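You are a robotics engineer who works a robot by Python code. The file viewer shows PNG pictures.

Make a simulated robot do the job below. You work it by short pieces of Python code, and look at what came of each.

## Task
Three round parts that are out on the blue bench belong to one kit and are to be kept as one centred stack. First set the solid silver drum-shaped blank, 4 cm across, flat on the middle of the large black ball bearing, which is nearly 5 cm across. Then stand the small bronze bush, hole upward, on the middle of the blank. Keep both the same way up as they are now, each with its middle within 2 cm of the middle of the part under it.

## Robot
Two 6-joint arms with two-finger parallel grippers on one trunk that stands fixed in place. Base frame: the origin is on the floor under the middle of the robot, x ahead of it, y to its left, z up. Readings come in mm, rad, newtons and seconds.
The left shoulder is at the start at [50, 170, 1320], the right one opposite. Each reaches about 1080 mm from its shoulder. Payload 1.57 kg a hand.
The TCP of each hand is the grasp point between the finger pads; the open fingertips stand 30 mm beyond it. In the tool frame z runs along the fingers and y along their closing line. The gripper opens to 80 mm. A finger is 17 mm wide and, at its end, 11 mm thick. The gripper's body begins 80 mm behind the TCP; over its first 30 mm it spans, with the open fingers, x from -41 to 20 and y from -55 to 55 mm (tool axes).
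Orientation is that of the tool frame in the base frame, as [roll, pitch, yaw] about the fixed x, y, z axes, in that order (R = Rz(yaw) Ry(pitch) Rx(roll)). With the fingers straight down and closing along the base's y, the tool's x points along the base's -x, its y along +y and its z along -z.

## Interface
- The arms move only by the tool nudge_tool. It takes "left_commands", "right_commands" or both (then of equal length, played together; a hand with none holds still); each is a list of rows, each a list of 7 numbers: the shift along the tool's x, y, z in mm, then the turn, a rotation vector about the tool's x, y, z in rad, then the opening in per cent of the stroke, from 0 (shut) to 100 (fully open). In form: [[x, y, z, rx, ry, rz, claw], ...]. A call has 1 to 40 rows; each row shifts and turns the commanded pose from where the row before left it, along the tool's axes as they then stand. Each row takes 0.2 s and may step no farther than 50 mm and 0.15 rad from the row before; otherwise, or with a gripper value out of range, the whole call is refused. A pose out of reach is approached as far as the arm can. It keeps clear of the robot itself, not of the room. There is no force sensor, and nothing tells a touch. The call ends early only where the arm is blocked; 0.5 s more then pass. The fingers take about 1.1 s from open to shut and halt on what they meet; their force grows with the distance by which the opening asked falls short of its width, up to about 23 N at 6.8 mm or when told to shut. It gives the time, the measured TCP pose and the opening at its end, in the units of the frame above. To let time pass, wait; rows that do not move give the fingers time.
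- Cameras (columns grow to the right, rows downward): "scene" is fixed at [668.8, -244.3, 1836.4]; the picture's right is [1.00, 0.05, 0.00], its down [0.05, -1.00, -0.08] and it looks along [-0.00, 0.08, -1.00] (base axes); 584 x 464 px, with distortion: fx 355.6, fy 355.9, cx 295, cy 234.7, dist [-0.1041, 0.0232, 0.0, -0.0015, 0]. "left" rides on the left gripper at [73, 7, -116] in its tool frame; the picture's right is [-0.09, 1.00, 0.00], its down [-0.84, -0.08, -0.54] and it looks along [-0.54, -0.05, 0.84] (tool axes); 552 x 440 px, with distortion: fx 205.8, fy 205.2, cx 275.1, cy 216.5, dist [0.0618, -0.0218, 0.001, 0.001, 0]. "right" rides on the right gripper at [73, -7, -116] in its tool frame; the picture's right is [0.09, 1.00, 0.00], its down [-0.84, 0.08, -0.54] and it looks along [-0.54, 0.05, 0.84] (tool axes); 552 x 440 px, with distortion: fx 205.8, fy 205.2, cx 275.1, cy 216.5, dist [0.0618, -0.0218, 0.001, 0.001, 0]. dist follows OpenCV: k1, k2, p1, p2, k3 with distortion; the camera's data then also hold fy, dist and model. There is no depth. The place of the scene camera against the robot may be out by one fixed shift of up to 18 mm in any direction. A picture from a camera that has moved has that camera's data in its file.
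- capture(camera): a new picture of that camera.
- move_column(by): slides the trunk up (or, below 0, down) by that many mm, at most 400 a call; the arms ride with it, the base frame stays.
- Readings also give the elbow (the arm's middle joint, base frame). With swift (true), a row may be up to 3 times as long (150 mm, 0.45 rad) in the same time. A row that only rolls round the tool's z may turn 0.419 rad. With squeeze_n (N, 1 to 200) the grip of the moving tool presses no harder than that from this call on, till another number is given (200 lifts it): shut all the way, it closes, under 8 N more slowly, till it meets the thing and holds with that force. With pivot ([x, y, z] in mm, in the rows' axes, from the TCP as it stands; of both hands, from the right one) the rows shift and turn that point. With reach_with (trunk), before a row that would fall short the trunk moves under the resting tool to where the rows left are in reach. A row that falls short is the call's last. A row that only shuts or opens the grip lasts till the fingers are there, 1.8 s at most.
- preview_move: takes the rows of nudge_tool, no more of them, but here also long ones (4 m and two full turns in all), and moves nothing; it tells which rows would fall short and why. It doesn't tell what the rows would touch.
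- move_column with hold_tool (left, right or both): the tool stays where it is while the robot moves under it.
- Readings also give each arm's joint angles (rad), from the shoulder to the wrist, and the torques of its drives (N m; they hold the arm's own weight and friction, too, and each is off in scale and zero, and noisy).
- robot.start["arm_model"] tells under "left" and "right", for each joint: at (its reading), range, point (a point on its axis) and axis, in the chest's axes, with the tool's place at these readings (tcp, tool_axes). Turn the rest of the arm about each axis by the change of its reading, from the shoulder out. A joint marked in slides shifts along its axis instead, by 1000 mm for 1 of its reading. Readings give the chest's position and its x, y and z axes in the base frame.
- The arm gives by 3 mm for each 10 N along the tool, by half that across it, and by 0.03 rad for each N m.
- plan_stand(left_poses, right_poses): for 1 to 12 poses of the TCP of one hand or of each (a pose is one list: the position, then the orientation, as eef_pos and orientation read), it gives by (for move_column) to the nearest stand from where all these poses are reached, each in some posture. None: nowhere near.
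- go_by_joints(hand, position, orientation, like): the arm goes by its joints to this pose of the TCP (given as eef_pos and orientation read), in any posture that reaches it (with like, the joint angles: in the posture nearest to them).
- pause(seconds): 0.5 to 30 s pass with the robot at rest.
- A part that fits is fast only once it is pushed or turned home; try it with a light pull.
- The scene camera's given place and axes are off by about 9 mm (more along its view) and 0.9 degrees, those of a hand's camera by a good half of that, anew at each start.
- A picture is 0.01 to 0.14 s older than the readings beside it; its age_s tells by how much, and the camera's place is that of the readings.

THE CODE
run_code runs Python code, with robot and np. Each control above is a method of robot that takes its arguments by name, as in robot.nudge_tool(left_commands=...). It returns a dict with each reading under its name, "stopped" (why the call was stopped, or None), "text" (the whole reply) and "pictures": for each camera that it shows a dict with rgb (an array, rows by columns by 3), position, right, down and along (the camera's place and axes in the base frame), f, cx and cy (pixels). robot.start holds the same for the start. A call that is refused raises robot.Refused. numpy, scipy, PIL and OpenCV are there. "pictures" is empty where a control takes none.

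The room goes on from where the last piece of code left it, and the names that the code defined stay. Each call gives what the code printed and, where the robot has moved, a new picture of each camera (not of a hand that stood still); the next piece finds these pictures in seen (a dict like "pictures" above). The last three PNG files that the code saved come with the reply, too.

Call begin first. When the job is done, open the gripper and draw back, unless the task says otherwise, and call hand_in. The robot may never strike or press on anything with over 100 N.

Request:
begin()

```text
The code runs in /workdir/runs/start0.
time: 0.0
left_eef_pos: [792.9, 169.8, 1099.3]
left_orientation: [3.141, 0.0, -3.141]
left_opening: 80.0
left_joint angles: [0.0, 0.0, 0.159, 0.185, 0.0, -1.571, 0.0]
left_joint torques: [-0.04, 0.0, -0.06, 0.02, 0.02, -0.03, -0.01]
left_elbow: [691.5, 167.7, 1322.6]
right_eef_pos: [421.7, -450.0, 1098.6]
right_orientation: [-3.139, -0.001, 3.141]
right_opening: 80.2
right_joint angles: [0.648, 0.0, 0.031, 0.031, 0.0, -1.569, -0.646]
right_joint torques: [0.01, -0.02, -0.09, -0.03, -0.04, -0.02, 0.01]
right_elbow: [342.8, -388.8, 1318.8]
trunk travel left (down, up): [-825.0, 145.0]
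chest position: [1.3, -0.2, 1319.9]
chest axes: [[1.0, 0.0, -0.0004], [0.0, 1.0, 0.0004], [0.0004, -0.0004, 1.0]]
at 0 s; pictures: scene, right, left
```

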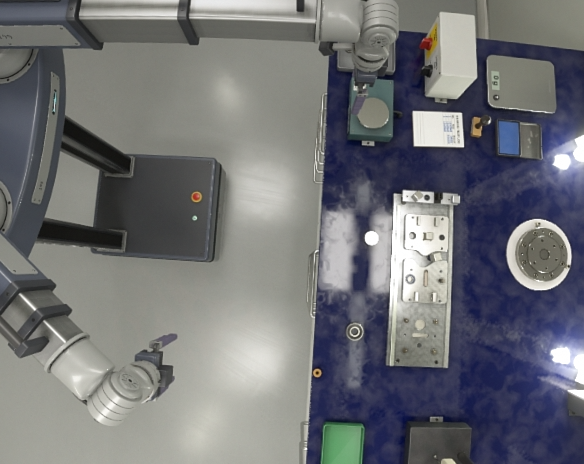

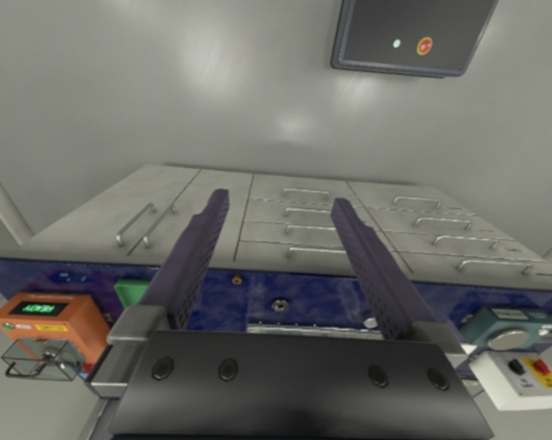

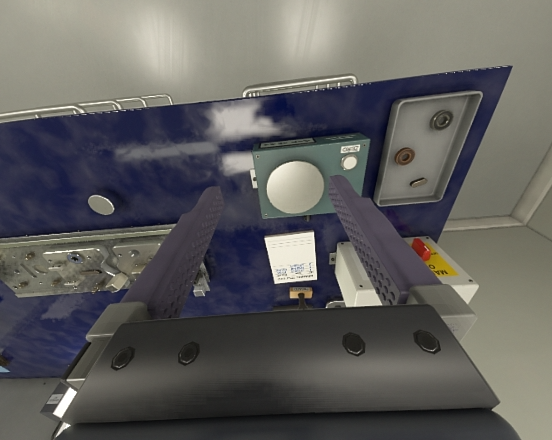

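```python
import cv2, numpy as np
from PIL import Image
S=robot.start
print(S.keys())
for k,v in S.items():
    if k not in('pictures','text'): print(k,v)
for c,p in S['pictures'].items():
    print(c,{k:v for k,v in p.items() if k!='rgb'})
def save(rgb,name,box=None,s=3):
    im=Image.fromarray(np.asarray(rgb).astype(np.uint8))
    if box: im=im.crop(box)
    im=im.resize((int(im.width*s),int(im.height*s)),Image.BICUBIC); im.save(name)
save(S['pictures']['scene']['rgb'],'a.png',(290,170,480,440),4)
save(S['pictures']['left']['rgb'],'b.png',None,2.5)
save(S['pictures']['right']['rgb'],'c.png',(100,230,450,360),4)
```

```text
dict_keys(['stopped', 'text', 'time', 'left_eef_pos', 'left_orientation', 'left_opening', 'left_joint angles', 'left_joint torques', 'left_elbow', 'right_eef_pos', 'right_orientation', 'right_opening', 'right_joint angles', 'right_joint torques', 'right_elbow', 'trunk travel left (down, up)', 'chest position', 'chest axes', 'pictures', 'arm_model'])
stopped None
time 0.0
left_eef_pos [792.9, 169.8, 1099.3]
left_orientation [3.141, 0.0, -3.141]
left_opening 80.0
left_joint angles [0.0, 0.0, 0.159, 0.185, 0.0, -1.571, 0.0]
left_joint torques [-0.04, 0.0, -0.06, 0.02, 0.02, -0.03, -0.01]
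left_elbow [691.5, 167.7, 1322.6]
right_eef_pos [421.7, -450.0, 1098.6]
right_orientation [-3.139, -0.001, 3.141]
right_opening 80.2
right_joint angles [0.648, 0.0, 0.031, 0.031, 0.0, -1.569, -0.646]
right_joint torques [0.01, -0.02, -0.09, -0.03, -0.04, -0.02, 0.01]
right_elbow [342.8, -388.8, 1318.8]
trunk travel left (down, up) [-825.0, 145.0]
chest position [1.3, -0.2, 1319.9]
chest axes [[1.0, 0.0, -0.0004], [0.0, 1.0, 0.0004], [0.0004, -0.0004, 1.0]]
arm_model {'left': {'at': [0.0, 0.0, 0.15813, 0.18448, 0.0, -1.5708, 0.0], 'range': [[-1.8675, 1.8675], [0.0, 0.0], [0.0, 0.24435], [0.0, 0.24435], [-2.86234, 2.86234], [-2.00713, 2.00713], [-3.00197, 3.00197]], 'point': [[49.5, 170.5, -109.4], [49.4, 170.5, 0.6], [487.6, 170.5, 0.8], [692.0, 170.5, 0.9], [692.0, 170.5, 0.9], [792.0, 170.5, 1.0], [792.0, 170.5, -64.0]], 'axis': [[-0.0004, 0.0004, 1.0], [0.0, 0.0, 0.0], [1.0, 0.0, 0.0005], [1.0, 0.0, 0.0005], [-1.0, 0.0, -0.0005], [0.0, -1.0, 0.0003], [-0.0004, 0.0003, 1.0]], 'slides': [False, False, True, True, False, False, False], 'tcp': [792.1, 170.4, -219.0], 'tool_axes': [[-1.0, 0.0, -0.0004], [0.0, 1.0, -0.0003], [0.0004, -0.0003, -1.0]]}, 'right': {'at': [0.64664, 0.0, 0.03211, 0.03211, -0.00087, -1.56853, -0.64612], 'range': [[-1.8675, 1.8675], [0.0, 0.0], [0.0, 0.24435], [0.0, 0.24435], [-2.86234, 2.86234], [-2.00713, 2.00713], [-3.00197, 3.00197]], 'point': [[49.5, -169.5, -109.2], [49.4, -169.5, 0.8], [298.5, -357.6, 1.0], [340.2, -389.0, 1.0], [340.2, -389.0, 1.0], [420.0, -449.3, 1.0], [420.1, -449.4, -64.0]], 'axis': [[0.0004, -0.0004, -1.0], [0.0, 0.0, 0.0], [0.7981, -0.6026, 0.0006], [0.7981, -0.6026, 0.0006], [0.7981, -0.6026, 0.0006], [-0.6026, -0.7981, 0.0009], [0.0017, -0.0024, -1.0]], 'slides': [False, False, True, True, False, False, False], 'tcp':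 [420.3, -449.8, -219.0], 'tool_axes': [[-1.0, 0.0005, -0.0017], [0.0005, 1.0, -0.0024], [0.0017, -0.0024, -1.0]]}}
scene {'position': array([ 668.8, -244.3, 1836.4]), 'right': array([0.9987, 0.0513, 0.    ]), 'down': array([ 0.0512, -0.9957, -0.0768]), 'along': array([-0.0039,  0.0767, -0.997 ]), 'f': 355.6, 'cx': 295.0, 'cy': 234.7, 'fy': 355.9, 'dist': array([-0.1041,  0.0232,  0.    , -0.0015,  0.    ]), 'model': 'radial', 'age_s': 0.043}
right {'position': array([ 349. , -457.1, 1216.3]), 'right': array([-0.0912,  0.9958, -0.0017]), 'down': array([0.8373, 0.0775, 0.5412]), 'along': array([ 0.5391,  0.048 , -0.8408]), 'f': 205.8, 'cx': 275.1, 'cy': 216.5, 'fy': 205.2, 'dist': array([ 0.0618, -0.0218,  0.001 ,  0.001 ,  0.    ]), 'model': 'radial', 'age_s': 0.03}
left {'position': array([ 718.2,  176.6, 1214.4]), 'right': array([0.0927, 0.9957, 0.    ]), 'down': array([ 0.8368, -0.0779,  0.542 ]), 'along': array([ 0.5397, -0.0503, -0.8404]), 'f': 205.8, 'cx': 275.1, 'cy': 216.5, 'fy': 205.2, 'dist': array([ 0.0618, -0.0218,  0.001 ,  0.001 ,  0.    ]), 'model': 'radial', 'age_s': 0.03}
at 0 s; pictures: a.png, b.png, c.png
```

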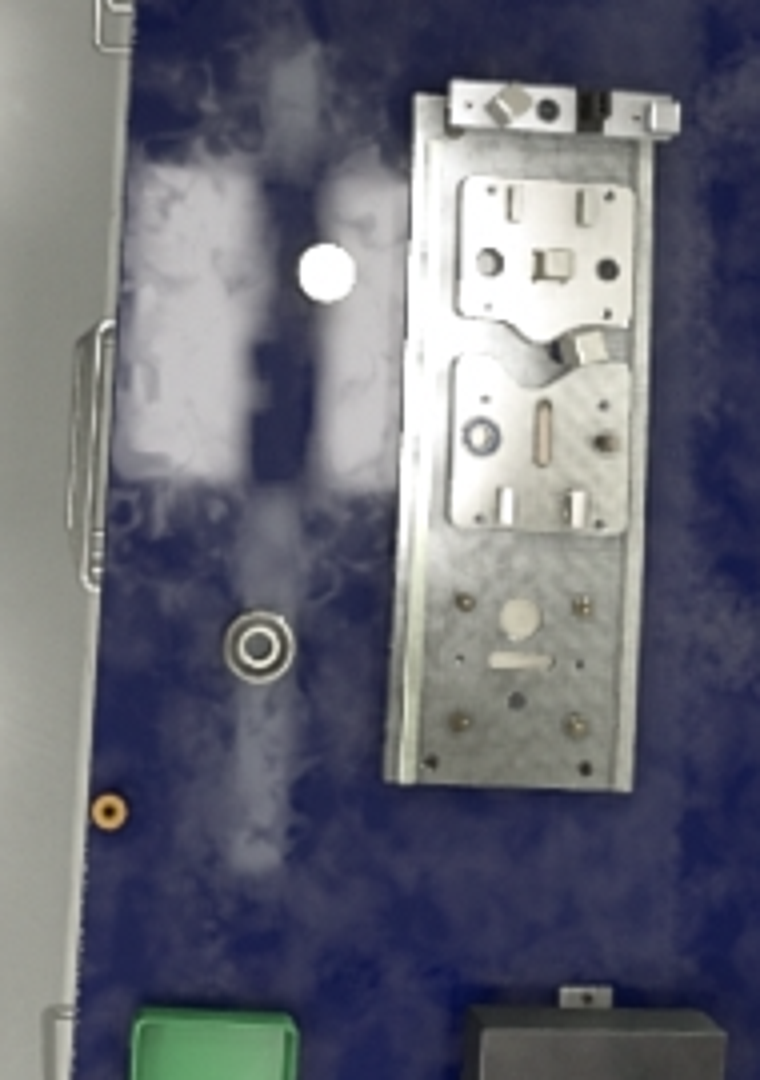

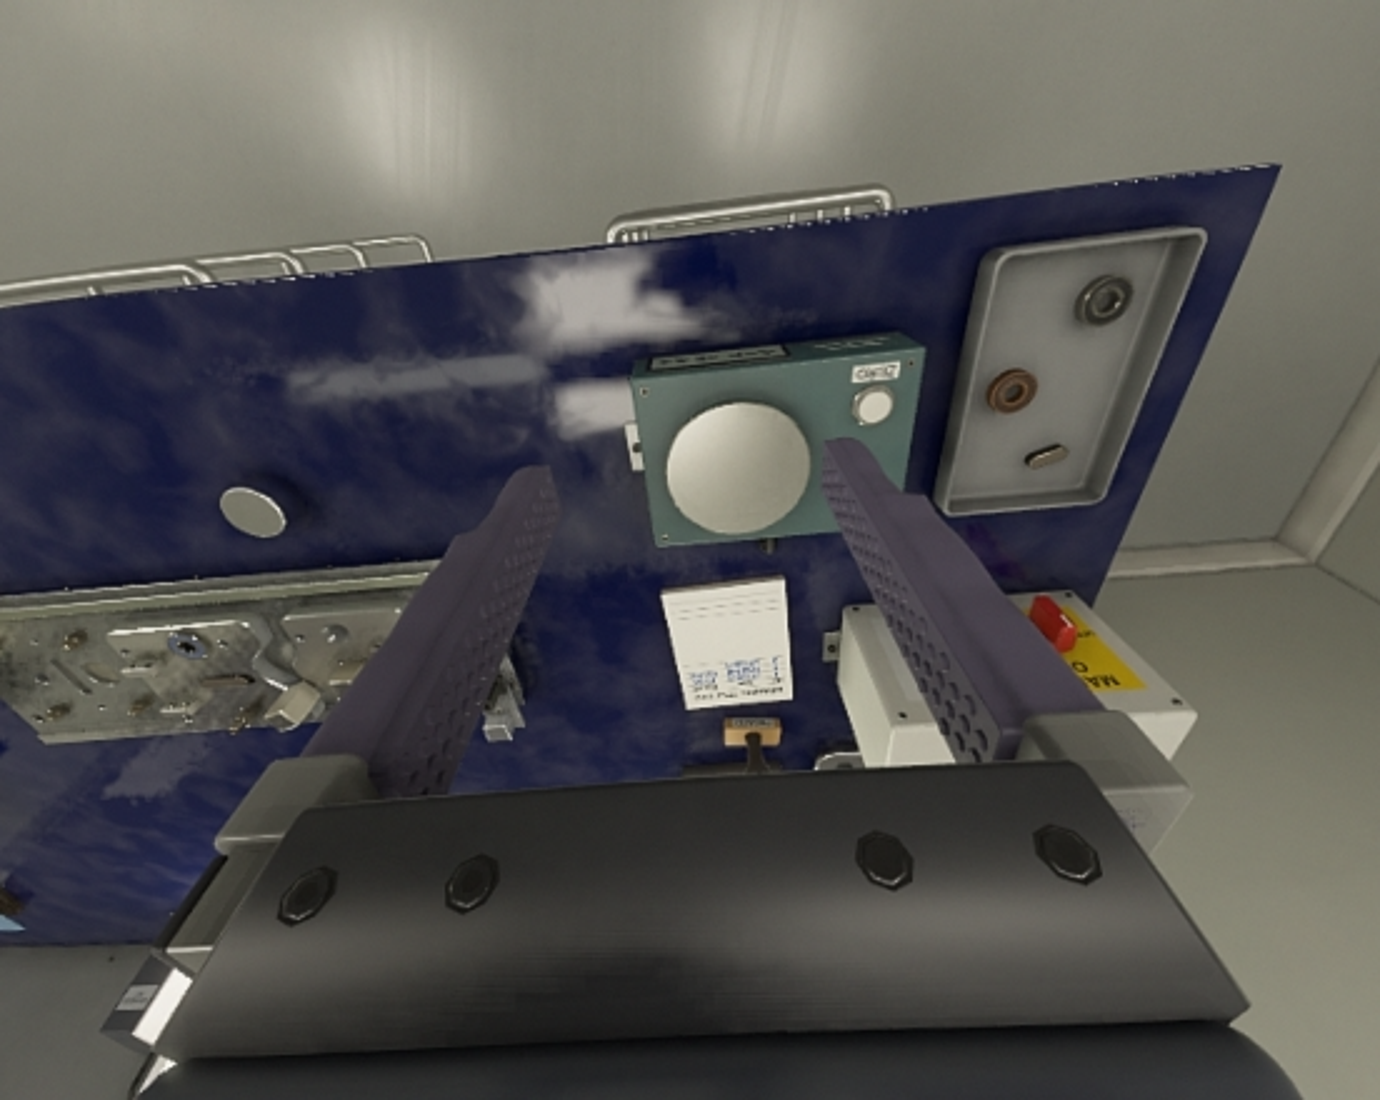

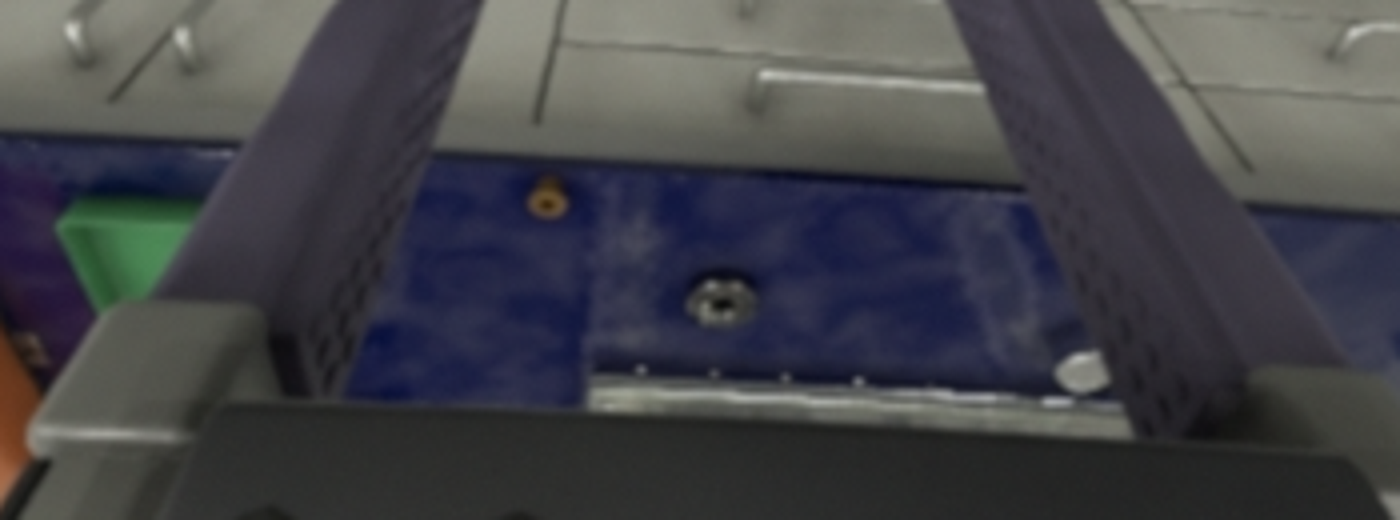

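```python
from scipy.spatial.transform import Rotation as Rot
def ray(p,uv):
    K=np.array([[p['f'],0,p['cx']],[0,p.get('fy',p['f']),p['cy']],[0,0,1.]])
    n=cv2.undistortPointsIter(np.array([[uv]],float),K,np.array(p['dist'],float),None,None,(3,100,1e-9))[0,0]
    d=n[0]*np.array(p['right'])+n[1]*np.array(p['down'])+np.array(p['along'])
    return np.array(p['position'],float),d/np.linalg.norm(d)
def proj(p,X):
    K=np.array([[p['f'],0,p['cx']],[0,p.get('fy',p['f']),p['cy']],[0,0,1.]])
    X=np.atleast_2d(X).astype(float)-p['position']
    Xc=X@np.array([p['right'],p['down'],p['along']]).T
    return cv2.projectPoints(Xc,np.zeros(3),np.zeros(3),K,np.array(p['dist'],float))[0][:,0]
def onz(p,uv,z):
    o,d=ray(p,uv); return o+d*(z-o[2])/d[2]
def tri(obs):
    A=np.zeros((3,3));b=np.zeros(3);R=[]
    for p,uv in obs:
        o,d=ray(p,uv);M=np.eye(3)-np.outer(d,d);A+=M;b+=M@o;R.append((M,o))
    X=np.linalg.solve(A,b)
    return X,[np.linalg.norm(M@(X-o)) for M,o in R]
P=S['pictures']
def up(uv,box,s): return ((uv[0]+.5)/s-.5+box[0],(uv[1]+.5)/s-.5+box[1])
sb=(290,170); rb=(100,230)
print('blank',tri([(P['scene'],up((326,272),sb,4)),(P['left'],up((253,511),(0,0),2.5)),(P['right'],up((1086,372),rb,4))]))
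print('bear',tri([(P['scene'],up((259,647),sb,4)),(P['right'],up((721,302),rb,4))]))
print('bush',tri([(P['scene'],up((109,811),sb,4)),(P['right'],up((547,203),rb,4))]))
print(S['text'])
```

```text
blank (array([ 872.53908363, -156.70687978,  887.28491023]), [np.float64(12.110570242764487), np.float64(7.139241181967491), np.float64(8.478531525798282)])
bear (array([ 832.32017057, -410.02339814,  890.41201311]), [np.float64(9.254378405168586), np.float64(9.254378405168609)])
bush (array([ 739.79609794, -520.11374977,  896.69435626]), [np.float64(8.868151766146445), np.float64(8.868151766146454)])
time: 0.0
left_eef_pos: [792.9, 169.8, 1099.3]
left_orientation: [3.141, 0.0, -3.141]
left_opening: 80.0
left_joint angles: [0.0, 0.0, 0.159, 0.185, 0.0, -1.571, 0.0]
left_joint torques: [-0.04, 0.0, -0.06, 0.02, 0.02, -0.03, -0.01]
left_elbow: [691.5, 167.7, 1322.6]
right_eef_pos: [421.7, -450.0, 1098.6]
right_orientation: [-3.139, -0.001, 3.141]
right_opening: 80.2
right_joint angles: [0.648, 0.0, 0.031, 0.031, 0.0, -1.569, -0.646]
right_joint torques: [0.01, -0.02, -0.09, -0.03, -0.04, -0.02, 0.01]
right_elbow: [342.8, -388.8, 1318.8]
trunk travel left (down, up): [-825.0, 145.0]
chest position: [1.3, -0.2, 1319.9]
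chest axes: [[1.0, 0.0, -0.0004], [0.0, 1.0, 0.0004], [0.0004, -0.0004, 1.0]]
at 0 s; pictures: none, as the robot has not moved
```

```python
last=dict(S)
def pose(h):
    return np.array(last[h+'_eef_pos'],float),Rot.from_euler('xyz',last[h+'_orientation'])
def Rdown(yaw=0.):
    return Rot.from_euler('z',yaw)*Rot.from_matrix(np.diag([-1.,1,-1]))
grip={'left':100,'right':100}
def rows_to(h,p1,R1=None,step=25,g=None,astep=0.1):
    p0,R0=pose(h)
    if R1 is None: R1=R0
    p1=np.array(p1,float)
    rv=(R0.inv()*R1).as_rotvec()
    n=int(max(1,np.ceil(np.linalg.norm(p1-p0)/step),np.ceil(np.linalg.norm(rv)/astep)))
    rows=[];Rc=R0
    for i in range(n):
        d=Rc.inv().apply((p1-p0)/n)
        rows.append([*map(float,d),*map(float,rv/n),grip[h] if g is None else g])
        Rc=Rc*Rot.from_rotvec(rv/n)
    return rows
def upd(r):
    global last
    last={**last,**{k:v for k,v in r.items() if k!='pictures'}}
    if r.get('stopped'): print('STOPPED',r['stopped'])
    return r
def show(h='right'):
    print('t',last['time'],h,last[h+'_eef_pos'],last[h+'_orientation'],'open',last[h+'_opening'],'chest',last['chest position'],'tq',last[h+'_joint torques'])
def go(h,p1,R1=None,step=25,**kw):
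    rows=rows_to(h,p1,R1,step)
    assert len(rows)<=40
    r=upd(robot.nudge_tool(**{h+'_commands':rows},**kw)); show(h); return r
r=go('left',[480,200,1099],Rdown(),step=30)
print(r['text'])
print(robot.preview_move(right_commands=rows_to('right',[780,-400,1099],Rdown()))['text'])
```

```text
t 2.8 left [479.1, 201.5, 1101.1] [3.141, 0.002, -3.141] open 80.0 chest [0.8, -0.2, 1319.9] tq [-0.17, 0.0, -0.07, 0.06, -0.05, -0.11, 0.02]
time: 2.8
left_eef_pos: [479.1, 201.5, 1101.1]
left_orientation: [3.141, 0.002, -3.141]
left_opening: 80.0
left_joint angles: [0.072, 0.0, 0.003, 0.028, 0.0, -1.569, -0.072]
left_joint torques: [-0.17, 0.0, -0.07, 0.06, -0.05, -0.11, 0.02]
left_elbow: [381.4, 194.3, 1321.0]
right_eef_pos: [421.4, -449.8, 1098.8]
right_orientation: [-3.139, -0.001, 3.141]
right_opening: 80.2
right_joint angles: [0.646, 0.0, 0.031, 0.031, 0.0, -1.569, -0.646]
right_joint torques: [-0.09, -0.01, -0.14, -0.11, -0.01, -0.01, 0.0]
right_elbow: [341.3, -388.2, 1322.3]
left joints allow a turn about the tool's z of: [2.793, -2.967]
trunk travel left (down, up): [-825.0, 145.0]
chest position: [0.8, -0.2, 1319.9]
chest axes: [[1.0, 0.0, -0.0001], [0.0, 1.0, 0.0004], [0.0001, -0.0004, 1.0]]
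every row is in reach
at 3 s; pictures: scene, left
```

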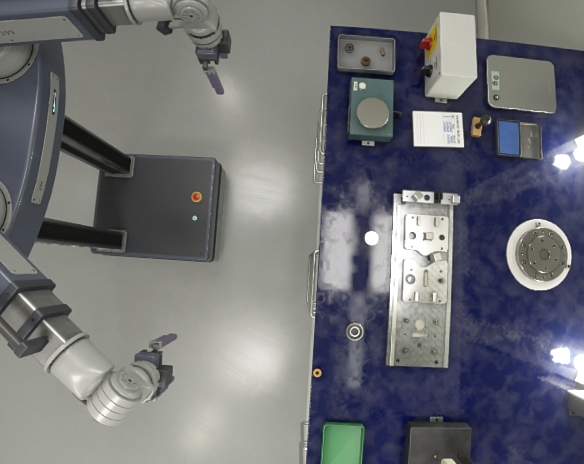

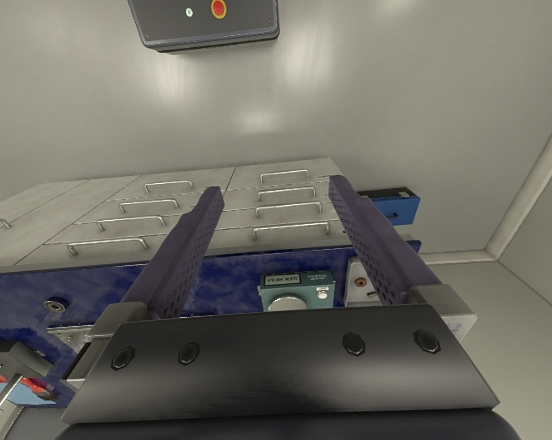

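```python
views={}
def snap(name,cam='right'):
    r=robot.capture(camera=cam); upd(r); p=r['pictures'][cam]; views[name]=p; return p
go('right',[720,-460,1099],Rdown(),step=25)
p=snap('v1'); save(p['rgb'],'a.png',None,2.5)
go('right',[720,-460,1020],Rdown(),step=20)
p=snap('v2'); save(p['rgb'],'b.png',None,2.5)
show('left')
```

```text
t 5.7 right [721.7, -458.0, 1100.1] [-3.139, -0.001, 3.139] open 80.2 chest [1.1, -0.2, 1319.9] tq [-0.05, 0.01, -0.1, -0.17, 0.05, 0.07, -0.02]
t 6.4 right [722.0, -458.3, 1100.0] [-3.139, -0.001, 3.141] open 80.2 chest [1.3, -0.2, 1319.9] tq [0.08, -0.01, -0.13, -0.06, -0.02, -0.03, 0.0]
t 6.4 left [481.9, 199.0, 1100.2] [3.141, -0.001, -3.141] open 80.0 chest [1.3, -0.2, 1319.9] tq [-0.08, -0.03, -0.03, 0.05, 0.03, -0.02, 0.01]
at 6 s; pictures: scene, right, a.png, b.png
```

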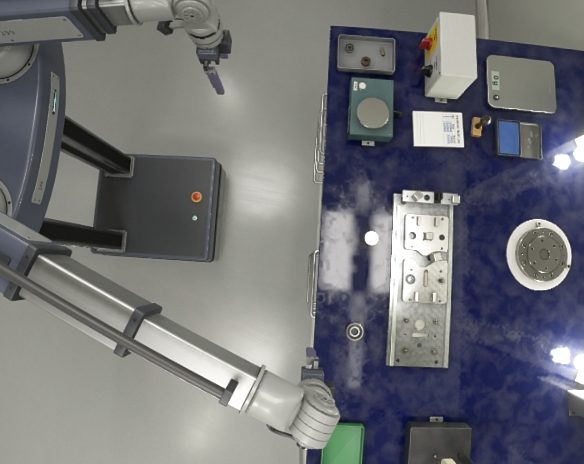

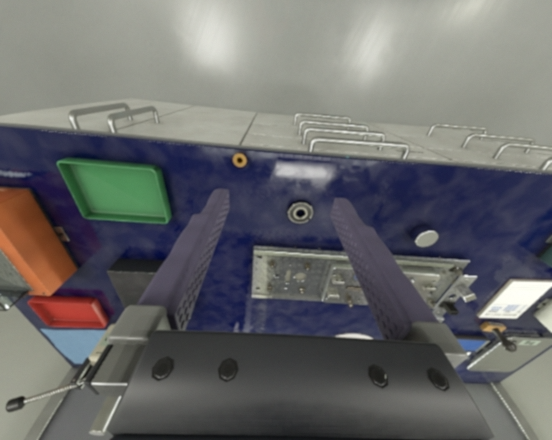

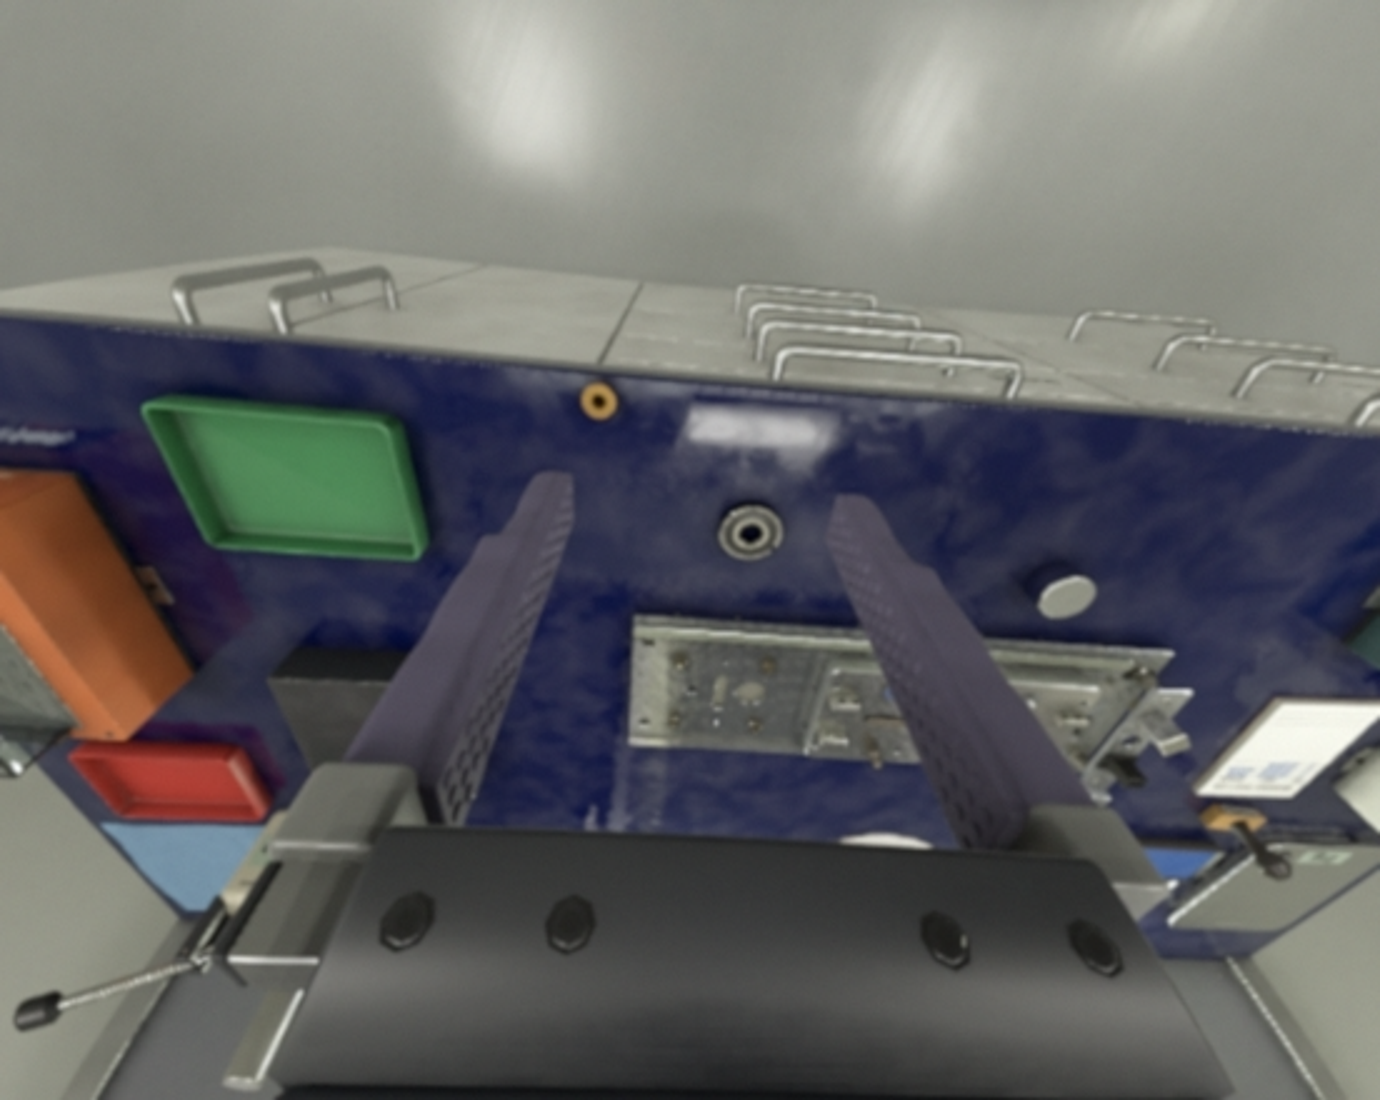

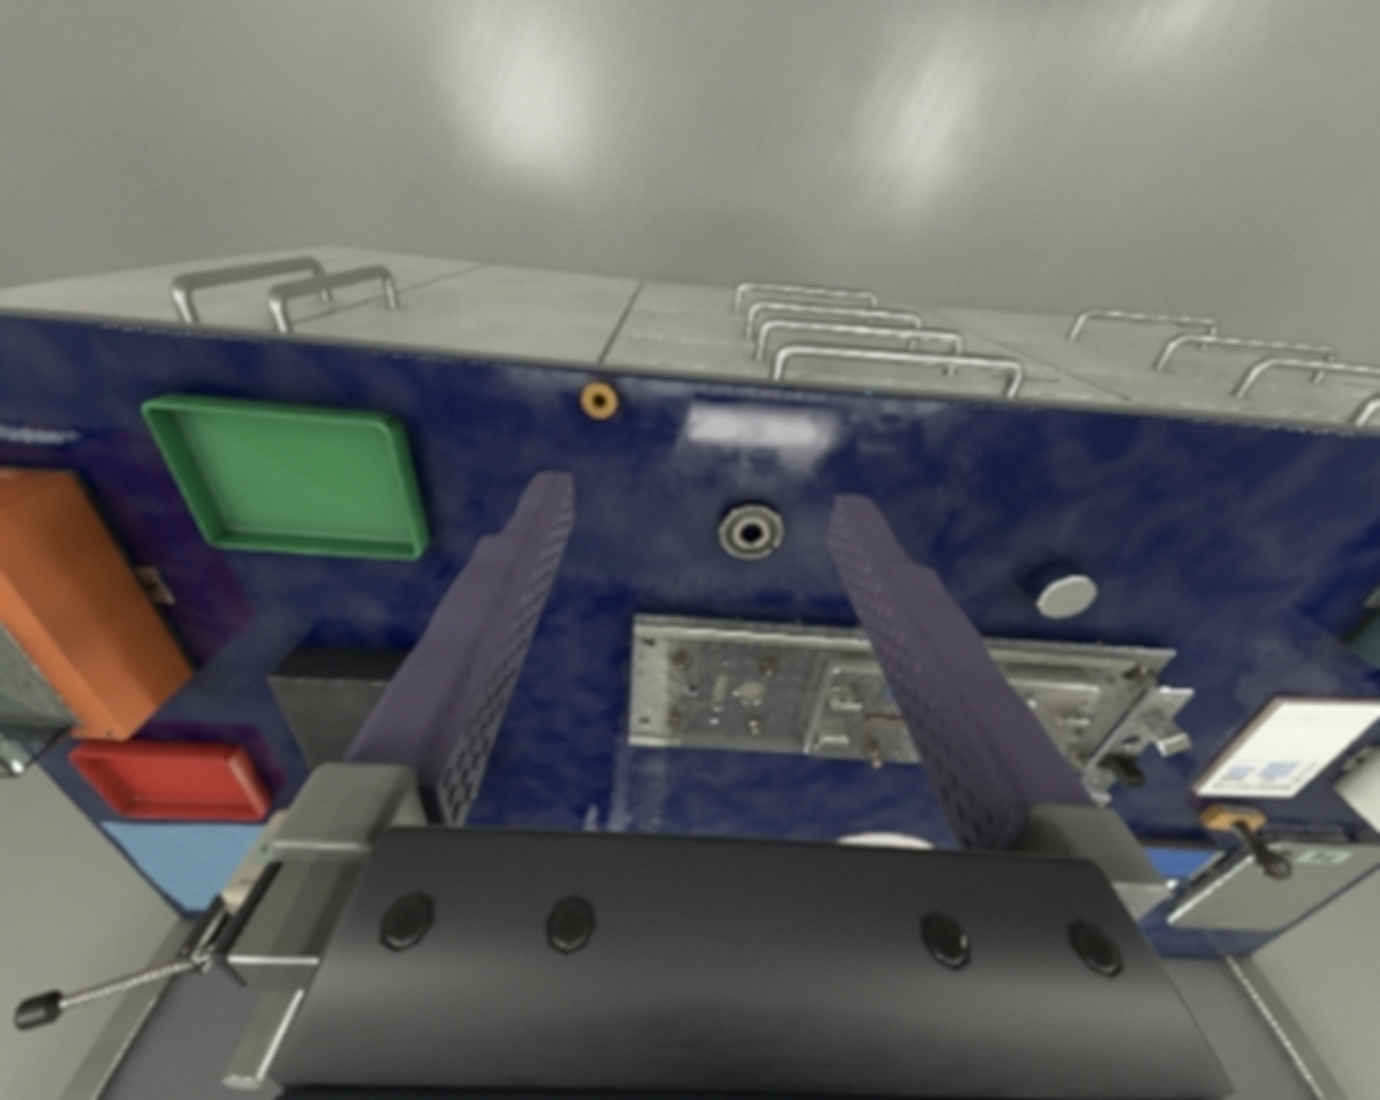

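```python
print(last['text'])
def col(by):
    r=upd(robot.move_column(by=float(by))); show(); return r
r=col(-110); print(r['text'])
p=snap('v2'); save(p['rgb'],'a.png',None,2.5)
```

```text
taken
t 8.2 right [719.4, -458.7, 990.6] [-3.139, -0.001, 3.141] open 80.2 chest [0.6, -0.7, 1209.8] tq [-0.33, -0.01, -0.2, -0.01, -0.06, -0.01, 0.02]
time: 8.2
left_eef_pos: [479.6, 200.9, 990.2]
left_orientation: [3.141, 0.0, -3.141]
left_opening: 80.0
left_joint angles: [0.072, 0.0, 0.003, 0.028, 0.0, -1.571, -0.072]
left_joint torques: [-0.47, -0.01, 0.27, -0.17, 0.03, -0.01, 0.03]
left_elbow: [381.5, 193.9, 1209.6]
right_eef_pos: [719.4, -458.7, 990.6]
right_orientation: [-3.139, -0.001, 3.141]
right_opening: 80.2
right_joint angles: [0.407, 0.0, 0.164, 0.164, -0.002, -1.569, -0.407]
right_joint torques: [-0.33, -0.01, -0.2, -0.01, -0.06, -0.01, 0.02]
right_elbow: [628.2, -420.7, 1210.9]
trunk travel left (down, up): [-715.0, 255.0]
chest position: [0.6, -0.7, 1209.8]
chest axes: [[1.0, 0.0, -0.0003], [0.0, 1.0, 0.0003], [0.0003, -0.0003, 1.0]]
at 8 s; pictures: scene, right, left, a.png
```

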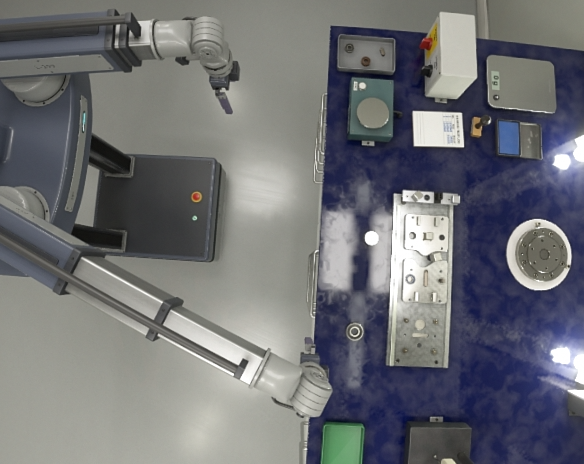

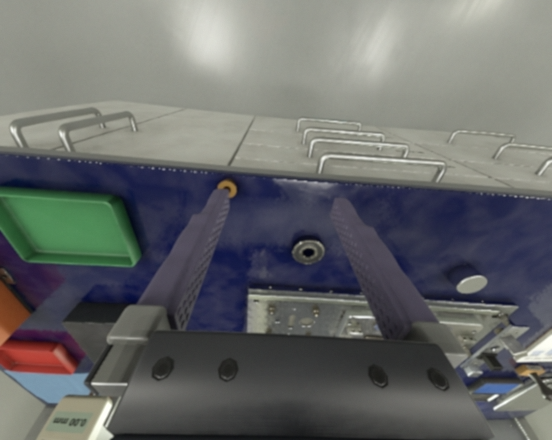

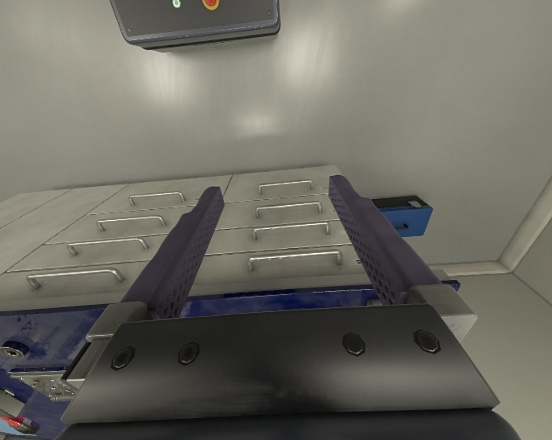

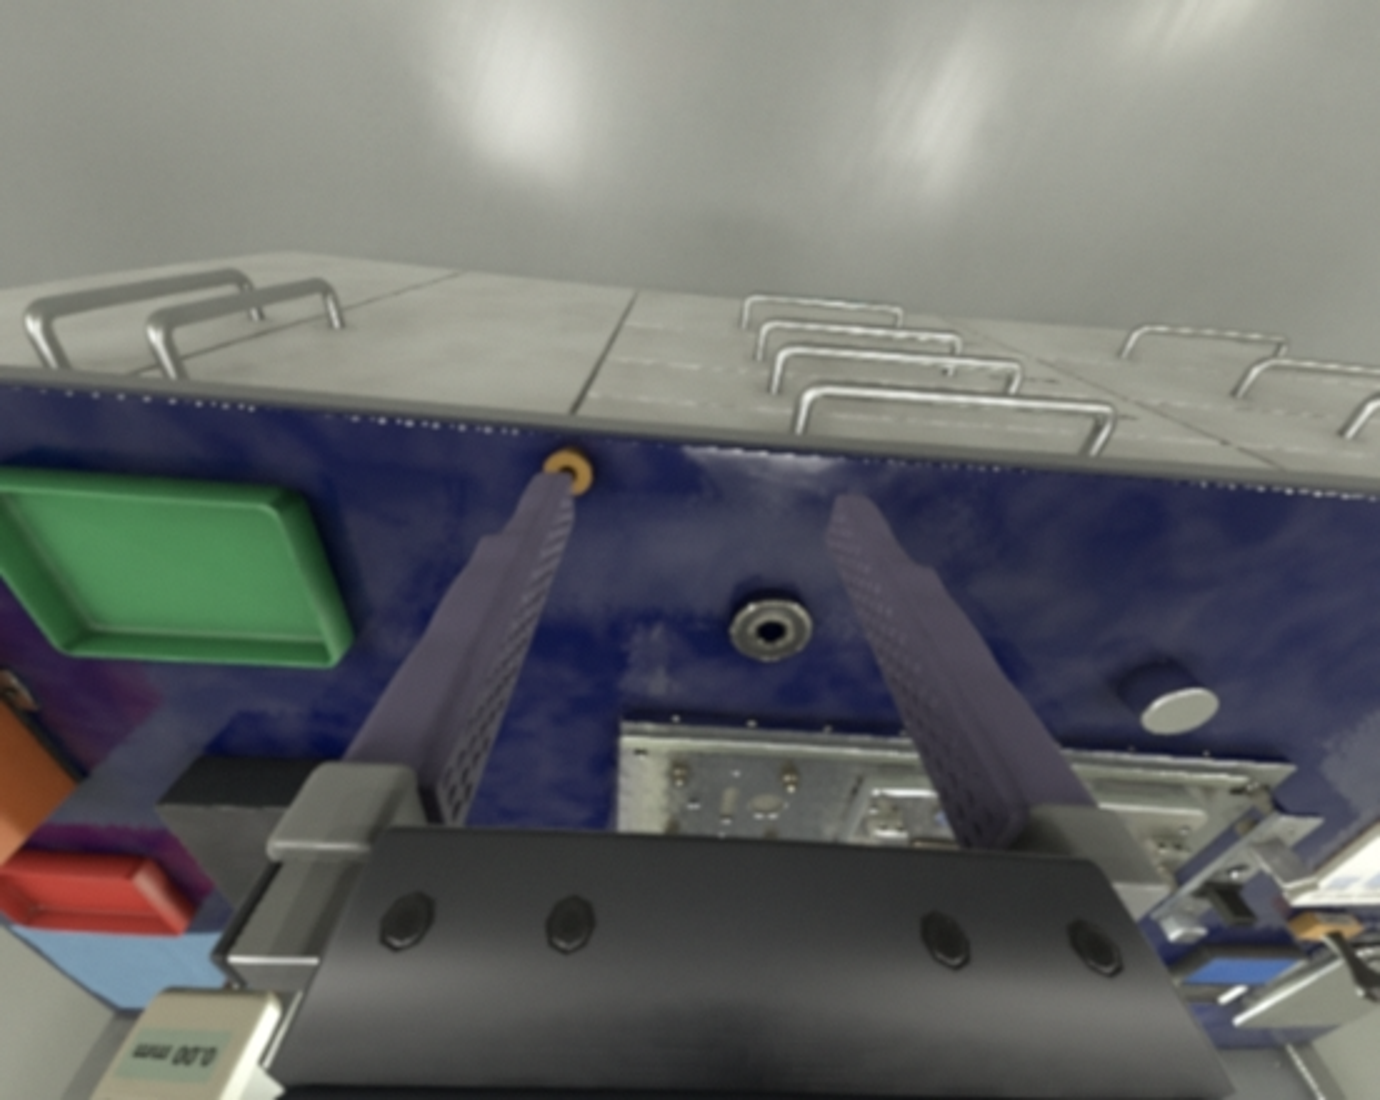

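```python
Z=990
def goxy(x,y,yaw=0,step=25):
    z=last['right_eef_pos'][2]
    return go('right',[x,y,z],Rdown(yaw),step=step)
for n,(x,y) in {'v3':(680,-520),'v4':(790,-520),'v5':(835,-410),'v6':(790,-290),'v7':(760,-160),'v8':(850,-160)}.items():
    goxy(x,y); upd(robot.pause(seconds=0.5)); snap(n)
def sheet(names,fn,box=None,s=1.6,cols=2):
    ims=[]
    for n in names:
        im=Image.fromarray(views[n]['rgb'].astype(np.uint8))
        if box: im=im.crop(box)
        ims.append(im.resize((int(im.width*s),int(im.height*s)),Image.BICUBIC))
    w,h=ims[0].size; rows=(len(ims)+cols-1)//cols
    o=Image.new('RGB',(w*cols,h*rows))
    for i,im in enumerate(ims): o.paste(im,((i%cols)*w,(i//cols)*h))
    o.save(fn)
sheet(['v3','v4'],'a.png',(0,80,552,340),2.5,1)
sheet(['v5','v6'],'b.png',(0,80,552,340),2.5,1)
sheet(['v7','v8'],'c.png',(0,80,552,340),2.5,1)
```

```text
t 9.3 right [680.3, -520.9, 989.0] [3.141, 0.001, -3.141] open 80.2 chest [0.7, -0.8, 1209.8] tq [-0.62, -0.02, -0.32, -0.26, -0.11, -0.03, 0.05]
t 11.3 right [791.1, -518.6, 989.5] [-3.141, -0.001, -3.141] open 80.2 chest [0.8, -0.8, 1209.8] tq [0.45, -0.01, -0.12, -0.1, 0.04, 0.07, -0.04]
t 13.2 right [835.3, -411.3, 990.1] [-3.141, 0.0, 3.141] open 80.2 chest [1.0, -0.4, 1209.8] tq [-0.46, -0.01, 0.18, 0.23, 0.07, -0.03, 0.04]
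t 15.5 right [789.3, -287.9, 990.4] [3.141, 0.002, 3.141] open 80.2 chest [0.9, -0.6, 1209.8] tq [0.04, -0.02, 0.0, 0.1, 0.07, -0.12, -0.06]
t 17.7 right [760.2, -162.0, 989.7] [3.141, 0.002, 3.141] open 80.2 chest [0.8, -0.4, 1209.8] tq [0.32, -0.01, 0.16, 0.23, 0.08, -0.07, -0.05]
t 19.5 right [848.5, -158.1, 989.2] [3.141, 0.0, 3.141] open 80.2 chest [0.8, -0.2, 1209.8] tq [-0.29, 0.0, -0.05, -0.13, -0.01, 0.07, 0.0]
at 20 s; pictures: scene, right, a.png, b.png, c.png
```

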